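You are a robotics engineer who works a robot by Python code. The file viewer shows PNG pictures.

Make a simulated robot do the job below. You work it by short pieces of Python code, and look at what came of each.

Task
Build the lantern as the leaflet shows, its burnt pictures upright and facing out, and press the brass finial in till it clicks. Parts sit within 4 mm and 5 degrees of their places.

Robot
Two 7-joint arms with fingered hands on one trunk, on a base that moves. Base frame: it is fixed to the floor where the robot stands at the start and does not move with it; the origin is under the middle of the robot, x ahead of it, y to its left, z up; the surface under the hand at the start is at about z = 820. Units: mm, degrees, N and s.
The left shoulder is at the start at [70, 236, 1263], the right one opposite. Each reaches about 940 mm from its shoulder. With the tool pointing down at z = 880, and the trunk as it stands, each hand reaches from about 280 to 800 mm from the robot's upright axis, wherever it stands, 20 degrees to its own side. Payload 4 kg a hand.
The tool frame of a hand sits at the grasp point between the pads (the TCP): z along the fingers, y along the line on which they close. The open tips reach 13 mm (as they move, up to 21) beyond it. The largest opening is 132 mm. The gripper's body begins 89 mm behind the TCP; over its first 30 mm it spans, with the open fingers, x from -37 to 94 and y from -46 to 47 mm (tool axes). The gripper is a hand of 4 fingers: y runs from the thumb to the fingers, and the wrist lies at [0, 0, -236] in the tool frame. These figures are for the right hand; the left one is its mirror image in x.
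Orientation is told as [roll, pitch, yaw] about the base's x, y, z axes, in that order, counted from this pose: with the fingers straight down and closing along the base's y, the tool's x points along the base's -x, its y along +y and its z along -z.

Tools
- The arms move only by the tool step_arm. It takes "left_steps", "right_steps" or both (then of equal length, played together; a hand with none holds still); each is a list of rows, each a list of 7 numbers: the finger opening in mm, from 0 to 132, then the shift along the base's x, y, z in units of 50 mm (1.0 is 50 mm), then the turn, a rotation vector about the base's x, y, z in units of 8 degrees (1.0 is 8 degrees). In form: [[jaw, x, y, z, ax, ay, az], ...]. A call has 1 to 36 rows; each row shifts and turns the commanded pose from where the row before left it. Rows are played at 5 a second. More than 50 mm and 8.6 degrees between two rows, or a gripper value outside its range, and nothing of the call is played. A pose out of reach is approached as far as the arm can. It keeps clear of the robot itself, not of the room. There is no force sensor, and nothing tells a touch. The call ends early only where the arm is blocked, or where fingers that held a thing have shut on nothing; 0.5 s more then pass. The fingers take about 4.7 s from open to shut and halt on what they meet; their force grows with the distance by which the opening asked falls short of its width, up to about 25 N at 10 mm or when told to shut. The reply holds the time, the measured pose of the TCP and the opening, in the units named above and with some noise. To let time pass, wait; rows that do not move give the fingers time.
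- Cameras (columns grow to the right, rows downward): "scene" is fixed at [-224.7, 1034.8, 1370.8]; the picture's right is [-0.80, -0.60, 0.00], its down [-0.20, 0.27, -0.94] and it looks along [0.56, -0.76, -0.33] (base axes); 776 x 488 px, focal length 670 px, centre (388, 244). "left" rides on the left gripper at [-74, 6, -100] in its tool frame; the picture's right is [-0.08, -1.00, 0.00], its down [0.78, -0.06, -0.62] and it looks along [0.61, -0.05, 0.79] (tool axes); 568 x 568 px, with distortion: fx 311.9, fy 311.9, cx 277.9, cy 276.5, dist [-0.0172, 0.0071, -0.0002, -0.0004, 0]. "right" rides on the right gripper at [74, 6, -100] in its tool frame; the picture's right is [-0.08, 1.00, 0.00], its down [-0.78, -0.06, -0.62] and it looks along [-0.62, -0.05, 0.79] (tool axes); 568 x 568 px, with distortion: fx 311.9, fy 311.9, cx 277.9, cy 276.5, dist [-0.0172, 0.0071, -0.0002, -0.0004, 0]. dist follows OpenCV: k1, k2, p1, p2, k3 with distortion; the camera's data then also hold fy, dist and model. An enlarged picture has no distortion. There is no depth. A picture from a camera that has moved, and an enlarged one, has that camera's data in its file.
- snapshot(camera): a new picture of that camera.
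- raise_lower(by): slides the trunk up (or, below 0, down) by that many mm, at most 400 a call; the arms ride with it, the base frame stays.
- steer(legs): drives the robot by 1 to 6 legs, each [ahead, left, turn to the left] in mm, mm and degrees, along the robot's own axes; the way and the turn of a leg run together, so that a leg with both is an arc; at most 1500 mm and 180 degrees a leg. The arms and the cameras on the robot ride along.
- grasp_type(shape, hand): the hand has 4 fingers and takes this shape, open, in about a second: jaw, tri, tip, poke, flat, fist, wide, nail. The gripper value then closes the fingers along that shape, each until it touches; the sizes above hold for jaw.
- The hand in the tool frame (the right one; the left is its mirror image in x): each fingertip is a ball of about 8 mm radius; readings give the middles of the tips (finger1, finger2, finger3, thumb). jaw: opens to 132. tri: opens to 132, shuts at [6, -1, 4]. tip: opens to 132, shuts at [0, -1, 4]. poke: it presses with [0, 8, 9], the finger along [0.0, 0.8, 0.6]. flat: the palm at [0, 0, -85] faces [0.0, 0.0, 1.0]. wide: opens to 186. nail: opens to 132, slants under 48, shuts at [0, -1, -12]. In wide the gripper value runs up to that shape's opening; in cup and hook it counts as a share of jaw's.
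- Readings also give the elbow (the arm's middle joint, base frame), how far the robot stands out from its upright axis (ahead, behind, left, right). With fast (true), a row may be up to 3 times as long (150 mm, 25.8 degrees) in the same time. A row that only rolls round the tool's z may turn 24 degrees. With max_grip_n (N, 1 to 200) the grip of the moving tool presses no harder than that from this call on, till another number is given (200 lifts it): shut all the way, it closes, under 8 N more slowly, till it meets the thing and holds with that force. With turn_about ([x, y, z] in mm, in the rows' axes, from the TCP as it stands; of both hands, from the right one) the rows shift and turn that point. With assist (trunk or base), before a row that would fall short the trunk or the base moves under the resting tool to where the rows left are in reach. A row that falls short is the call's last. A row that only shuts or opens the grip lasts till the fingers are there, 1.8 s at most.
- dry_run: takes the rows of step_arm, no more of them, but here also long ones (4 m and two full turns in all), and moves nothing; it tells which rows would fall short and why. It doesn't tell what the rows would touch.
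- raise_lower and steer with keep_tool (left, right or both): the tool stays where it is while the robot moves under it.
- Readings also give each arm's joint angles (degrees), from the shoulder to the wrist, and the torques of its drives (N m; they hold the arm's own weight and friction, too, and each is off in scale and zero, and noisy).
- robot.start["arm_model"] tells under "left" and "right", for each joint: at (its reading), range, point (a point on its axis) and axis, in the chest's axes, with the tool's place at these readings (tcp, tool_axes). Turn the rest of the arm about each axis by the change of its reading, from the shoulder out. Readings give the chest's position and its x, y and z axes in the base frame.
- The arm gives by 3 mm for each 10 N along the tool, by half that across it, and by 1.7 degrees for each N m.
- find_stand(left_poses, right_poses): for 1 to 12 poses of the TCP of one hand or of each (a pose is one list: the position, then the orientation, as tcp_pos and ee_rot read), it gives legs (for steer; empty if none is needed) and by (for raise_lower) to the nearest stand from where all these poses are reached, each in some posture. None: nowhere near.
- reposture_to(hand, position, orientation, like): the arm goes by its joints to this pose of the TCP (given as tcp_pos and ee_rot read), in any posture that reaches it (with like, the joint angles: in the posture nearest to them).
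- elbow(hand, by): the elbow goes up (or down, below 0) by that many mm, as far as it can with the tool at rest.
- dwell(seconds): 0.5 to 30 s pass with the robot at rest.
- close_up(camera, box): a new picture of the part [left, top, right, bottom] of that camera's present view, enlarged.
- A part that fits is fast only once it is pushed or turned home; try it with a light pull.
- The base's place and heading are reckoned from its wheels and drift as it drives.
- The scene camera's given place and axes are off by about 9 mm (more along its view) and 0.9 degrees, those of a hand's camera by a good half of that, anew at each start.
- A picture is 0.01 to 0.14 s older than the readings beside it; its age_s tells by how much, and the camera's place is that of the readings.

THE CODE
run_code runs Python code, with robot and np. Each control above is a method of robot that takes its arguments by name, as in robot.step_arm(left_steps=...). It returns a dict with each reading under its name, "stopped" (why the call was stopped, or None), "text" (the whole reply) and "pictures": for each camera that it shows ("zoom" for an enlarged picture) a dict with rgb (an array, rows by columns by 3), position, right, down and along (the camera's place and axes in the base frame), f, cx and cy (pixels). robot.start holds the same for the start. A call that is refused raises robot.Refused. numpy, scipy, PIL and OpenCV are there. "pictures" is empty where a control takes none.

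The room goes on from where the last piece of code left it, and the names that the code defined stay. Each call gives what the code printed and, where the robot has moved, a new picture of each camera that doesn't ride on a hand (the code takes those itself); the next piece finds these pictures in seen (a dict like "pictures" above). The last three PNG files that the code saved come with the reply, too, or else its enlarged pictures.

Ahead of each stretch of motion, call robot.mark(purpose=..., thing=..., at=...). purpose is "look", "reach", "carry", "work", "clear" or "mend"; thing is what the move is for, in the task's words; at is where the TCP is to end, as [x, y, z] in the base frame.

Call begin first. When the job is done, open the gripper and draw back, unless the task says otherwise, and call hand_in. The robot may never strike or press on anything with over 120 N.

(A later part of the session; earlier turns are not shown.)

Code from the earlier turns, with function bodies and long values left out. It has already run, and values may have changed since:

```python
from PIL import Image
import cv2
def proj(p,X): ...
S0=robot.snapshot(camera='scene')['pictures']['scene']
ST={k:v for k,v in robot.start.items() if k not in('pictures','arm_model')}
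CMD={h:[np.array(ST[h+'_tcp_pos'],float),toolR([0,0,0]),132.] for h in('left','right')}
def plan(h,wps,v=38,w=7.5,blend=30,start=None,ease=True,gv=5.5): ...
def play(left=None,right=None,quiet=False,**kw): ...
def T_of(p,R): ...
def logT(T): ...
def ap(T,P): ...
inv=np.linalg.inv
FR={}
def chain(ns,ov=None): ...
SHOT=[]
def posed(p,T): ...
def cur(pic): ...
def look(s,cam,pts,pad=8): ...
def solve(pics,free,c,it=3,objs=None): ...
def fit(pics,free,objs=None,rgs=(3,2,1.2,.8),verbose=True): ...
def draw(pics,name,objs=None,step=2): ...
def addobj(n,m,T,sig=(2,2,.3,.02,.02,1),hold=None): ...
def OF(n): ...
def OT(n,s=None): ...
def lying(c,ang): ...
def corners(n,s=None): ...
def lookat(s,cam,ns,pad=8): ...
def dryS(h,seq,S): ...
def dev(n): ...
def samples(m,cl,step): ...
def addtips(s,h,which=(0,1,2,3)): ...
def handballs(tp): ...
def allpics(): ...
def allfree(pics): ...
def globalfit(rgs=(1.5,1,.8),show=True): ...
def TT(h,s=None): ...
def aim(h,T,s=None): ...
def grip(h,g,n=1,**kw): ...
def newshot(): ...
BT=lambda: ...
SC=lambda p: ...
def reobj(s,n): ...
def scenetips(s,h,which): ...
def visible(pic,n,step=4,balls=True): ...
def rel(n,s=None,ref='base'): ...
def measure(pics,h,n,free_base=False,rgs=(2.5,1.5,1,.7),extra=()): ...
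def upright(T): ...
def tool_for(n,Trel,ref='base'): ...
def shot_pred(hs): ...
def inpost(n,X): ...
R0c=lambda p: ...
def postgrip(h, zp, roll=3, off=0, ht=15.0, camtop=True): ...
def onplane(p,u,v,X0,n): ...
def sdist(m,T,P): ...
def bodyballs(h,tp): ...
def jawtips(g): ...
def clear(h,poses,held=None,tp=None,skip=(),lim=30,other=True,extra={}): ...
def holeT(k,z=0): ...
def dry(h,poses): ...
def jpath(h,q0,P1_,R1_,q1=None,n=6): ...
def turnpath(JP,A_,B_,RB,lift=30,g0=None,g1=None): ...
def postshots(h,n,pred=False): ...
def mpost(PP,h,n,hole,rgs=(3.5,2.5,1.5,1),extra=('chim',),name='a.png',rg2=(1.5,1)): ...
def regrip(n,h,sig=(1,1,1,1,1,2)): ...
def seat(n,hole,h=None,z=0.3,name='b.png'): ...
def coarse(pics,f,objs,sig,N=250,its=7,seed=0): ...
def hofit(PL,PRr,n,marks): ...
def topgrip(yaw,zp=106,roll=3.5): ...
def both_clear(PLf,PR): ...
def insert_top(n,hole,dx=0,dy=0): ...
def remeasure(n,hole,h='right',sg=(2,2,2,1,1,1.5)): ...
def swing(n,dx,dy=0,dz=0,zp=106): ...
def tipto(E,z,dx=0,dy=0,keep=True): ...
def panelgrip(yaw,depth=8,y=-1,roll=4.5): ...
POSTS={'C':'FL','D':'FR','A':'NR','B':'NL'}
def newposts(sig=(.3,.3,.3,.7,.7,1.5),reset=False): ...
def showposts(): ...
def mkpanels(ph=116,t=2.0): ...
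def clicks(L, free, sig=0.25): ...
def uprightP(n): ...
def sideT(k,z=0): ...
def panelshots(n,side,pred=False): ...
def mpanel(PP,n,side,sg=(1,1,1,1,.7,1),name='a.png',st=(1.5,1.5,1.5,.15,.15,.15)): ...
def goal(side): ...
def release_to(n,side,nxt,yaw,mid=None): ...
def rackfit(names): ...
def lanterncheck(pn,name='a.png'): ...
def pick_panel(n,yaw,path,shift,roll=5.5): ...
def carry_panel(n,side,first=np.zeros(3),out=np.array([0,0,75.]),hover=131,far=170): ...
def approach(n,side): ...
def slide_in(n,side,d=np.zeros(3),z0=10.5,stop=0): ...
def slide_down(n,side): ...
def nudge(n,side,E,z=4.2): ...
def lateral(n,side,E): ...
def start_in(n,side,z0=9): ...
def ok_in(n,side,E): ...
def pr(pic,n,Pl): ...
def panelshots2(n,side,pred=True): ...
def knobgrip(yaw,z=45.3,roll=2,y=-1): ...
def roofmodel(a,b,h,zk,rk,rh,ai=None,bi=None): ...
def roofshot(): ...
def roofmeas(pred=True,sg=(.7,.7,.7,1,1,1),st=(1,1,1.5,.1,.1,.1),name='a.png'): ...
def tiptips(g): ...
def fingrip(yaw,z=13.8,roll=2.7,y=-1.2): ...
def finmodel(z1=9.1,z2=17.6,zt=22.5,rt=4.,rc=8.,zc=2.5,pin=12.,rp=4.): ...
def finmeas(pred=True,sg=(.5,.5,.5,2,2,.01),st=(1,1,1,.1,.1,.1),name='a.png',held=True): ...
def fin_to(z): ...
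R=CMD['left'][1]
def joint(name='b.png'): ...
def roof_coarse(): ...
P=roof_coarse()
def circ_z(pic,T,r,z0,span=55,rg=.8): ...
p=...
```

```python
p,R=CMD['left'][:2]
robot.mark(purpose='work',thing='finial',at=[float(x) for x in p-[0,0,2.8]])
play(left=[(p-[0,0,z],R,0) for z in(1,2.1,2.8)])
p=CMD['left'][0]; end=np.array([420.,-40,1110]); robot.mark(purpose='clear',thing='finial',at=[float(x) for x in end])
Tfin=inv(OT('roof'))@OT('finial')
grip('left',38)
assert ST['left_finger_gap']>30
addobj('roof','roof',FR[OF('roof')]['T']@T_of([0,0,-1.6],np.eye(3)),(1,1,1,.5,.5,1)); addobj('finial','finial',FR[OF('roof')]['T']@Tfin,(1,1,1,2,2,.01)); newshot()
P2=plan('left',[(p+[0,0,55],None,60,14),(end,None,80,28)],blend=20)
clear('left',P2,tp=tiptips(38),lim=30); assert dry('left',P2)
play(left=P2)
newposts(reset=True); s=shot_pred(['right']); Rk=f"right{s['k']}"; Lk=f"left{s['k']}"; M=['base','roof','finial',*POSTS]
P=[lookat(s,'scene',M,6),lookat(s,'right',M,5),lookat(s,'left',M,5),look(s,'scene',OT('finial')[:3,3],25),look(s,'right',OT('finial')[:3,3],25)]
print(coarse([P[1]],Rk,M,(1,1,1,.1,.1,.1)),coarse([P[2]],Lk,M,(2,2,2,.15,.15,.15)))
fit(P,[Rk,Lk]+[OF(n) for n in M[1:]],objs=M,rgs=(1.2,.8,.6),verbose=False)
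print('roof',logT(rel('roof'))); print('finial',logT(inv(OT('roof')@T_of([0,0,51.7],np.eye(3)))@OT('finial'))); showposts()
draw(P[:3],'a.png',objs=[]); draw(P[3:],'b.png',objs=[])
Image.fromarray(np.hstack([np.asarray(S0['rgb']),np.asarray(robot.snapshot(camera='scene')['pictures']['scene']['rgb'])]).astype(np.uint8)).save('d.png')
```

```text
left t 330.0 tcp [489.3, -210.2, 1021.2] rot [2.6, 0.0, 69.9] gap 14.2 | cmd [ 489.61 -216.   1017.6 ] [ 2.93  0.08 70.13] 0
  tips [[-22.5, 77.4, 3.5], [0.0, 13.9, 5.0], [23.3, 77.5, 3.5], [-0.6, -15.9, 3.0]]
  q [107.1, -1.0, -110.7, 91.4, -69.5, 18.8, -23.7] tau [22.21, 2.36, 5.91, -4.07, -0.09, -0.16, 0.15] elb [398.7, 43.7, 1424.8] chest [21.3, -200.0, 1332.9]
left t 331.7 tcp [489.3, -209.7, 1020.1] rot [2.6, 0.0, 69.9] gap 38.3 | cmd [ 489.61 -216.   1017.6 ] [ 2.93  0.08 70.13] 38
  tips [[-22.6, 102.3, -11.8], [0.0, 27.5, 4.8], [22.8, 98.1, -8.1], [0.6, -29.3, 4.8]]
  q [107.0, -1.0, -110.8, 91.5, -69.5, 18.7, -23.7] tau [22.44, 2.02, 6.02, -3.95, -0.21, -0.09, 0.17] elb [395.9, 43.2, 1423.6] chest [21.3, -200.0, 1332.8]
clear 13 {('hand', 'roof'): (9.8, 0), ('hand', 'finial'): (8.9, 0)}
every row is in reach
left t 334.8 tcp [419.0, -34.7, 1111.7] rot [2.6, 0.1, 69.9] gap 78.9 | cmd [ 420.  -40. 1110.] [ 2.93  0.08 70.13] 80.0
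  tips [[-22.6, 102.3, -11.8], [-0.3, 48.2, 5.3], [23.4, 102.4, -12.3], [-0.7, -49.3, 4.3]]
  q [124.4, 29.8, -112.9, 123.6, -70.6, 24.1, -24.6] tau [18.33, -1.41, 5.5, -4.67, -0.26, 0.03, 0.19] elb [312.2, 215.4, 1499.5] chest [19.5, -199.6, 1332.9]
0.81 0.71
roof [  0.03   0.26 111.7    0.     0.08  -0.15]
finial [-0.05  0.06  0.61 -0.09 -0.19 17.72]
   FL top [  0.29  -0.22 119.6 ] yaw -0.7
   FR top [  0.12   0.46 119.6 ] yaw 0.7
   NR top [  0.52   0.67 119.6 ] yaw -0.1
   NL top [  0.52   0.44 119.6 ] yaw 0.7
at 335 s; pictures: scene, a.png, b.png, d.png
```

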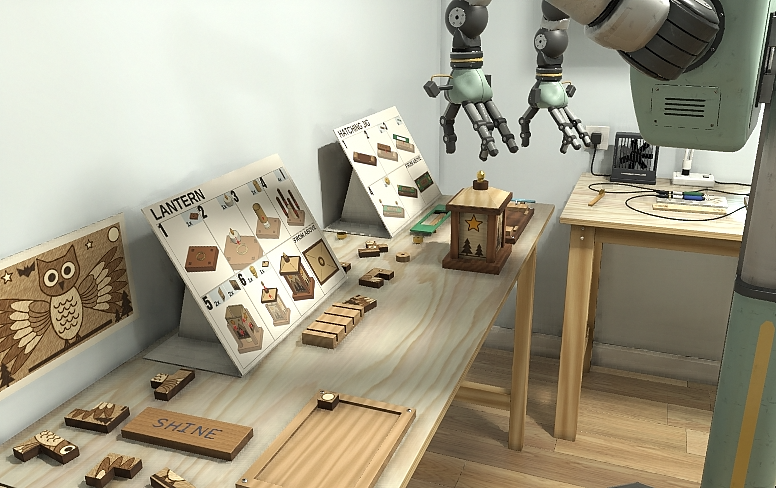

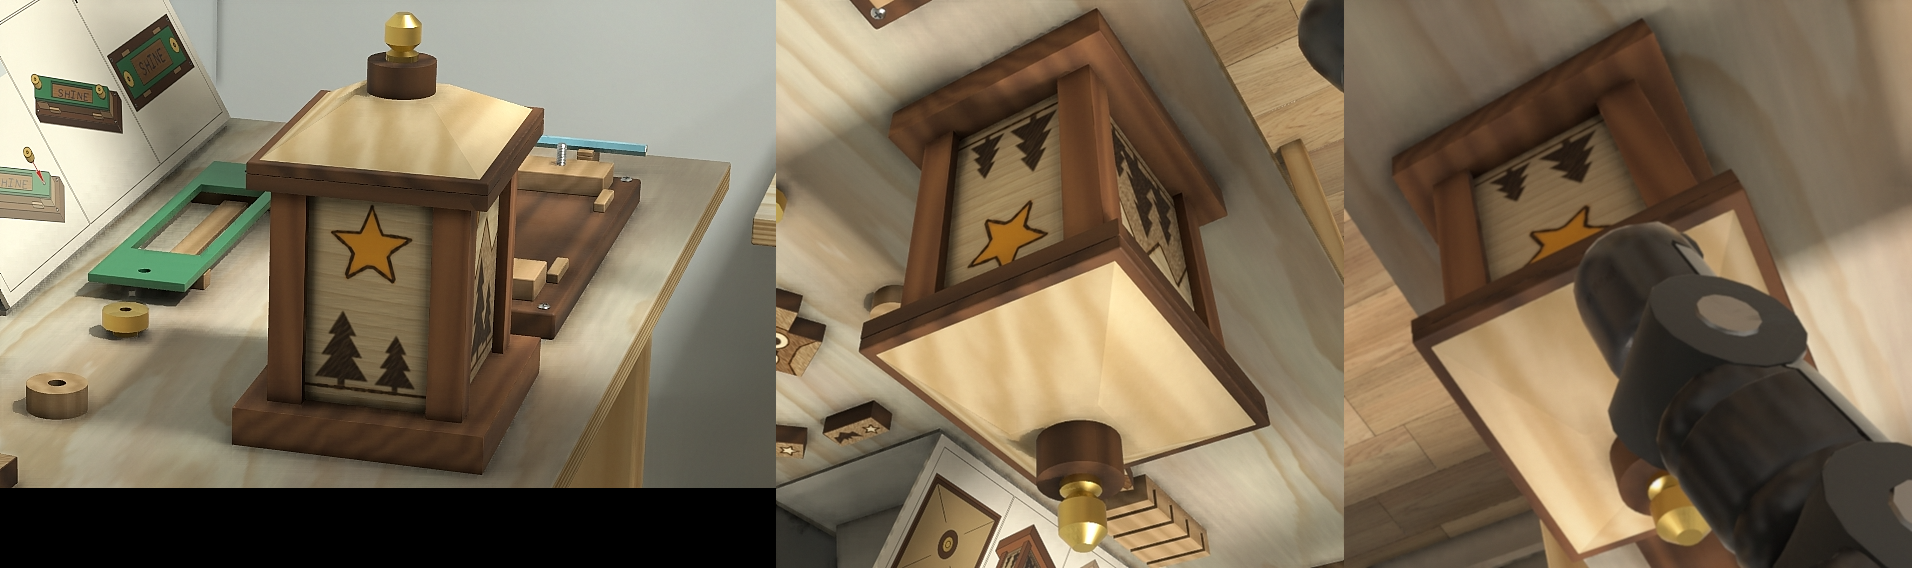

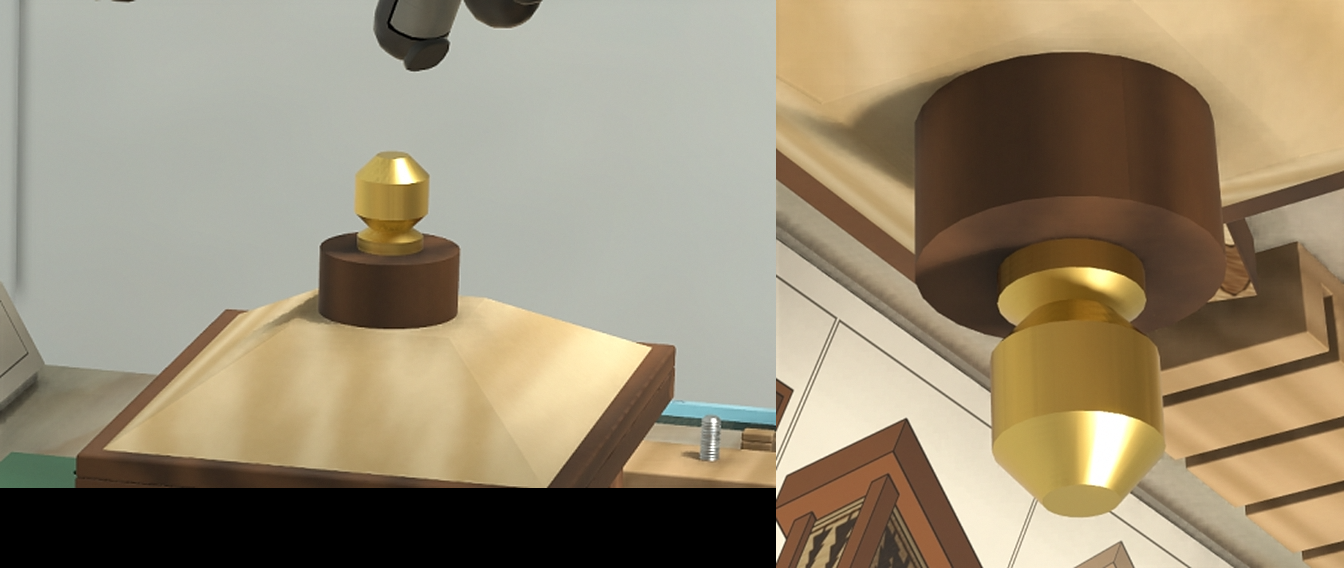

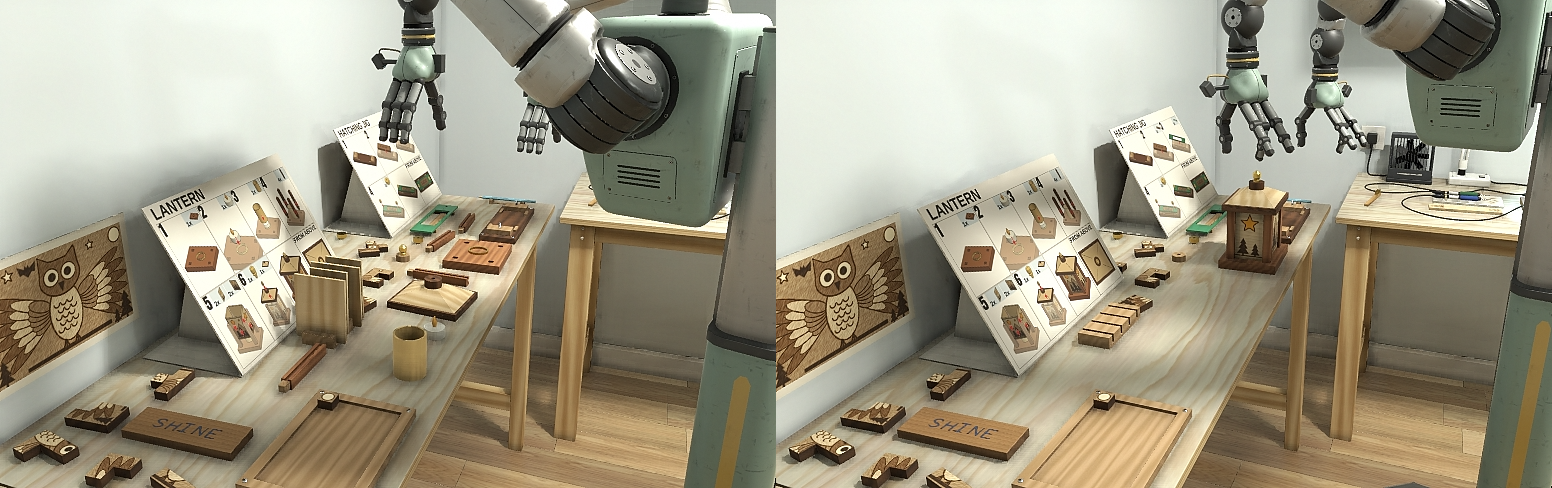

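Request:
hand_in()

```text
Handed in.
```

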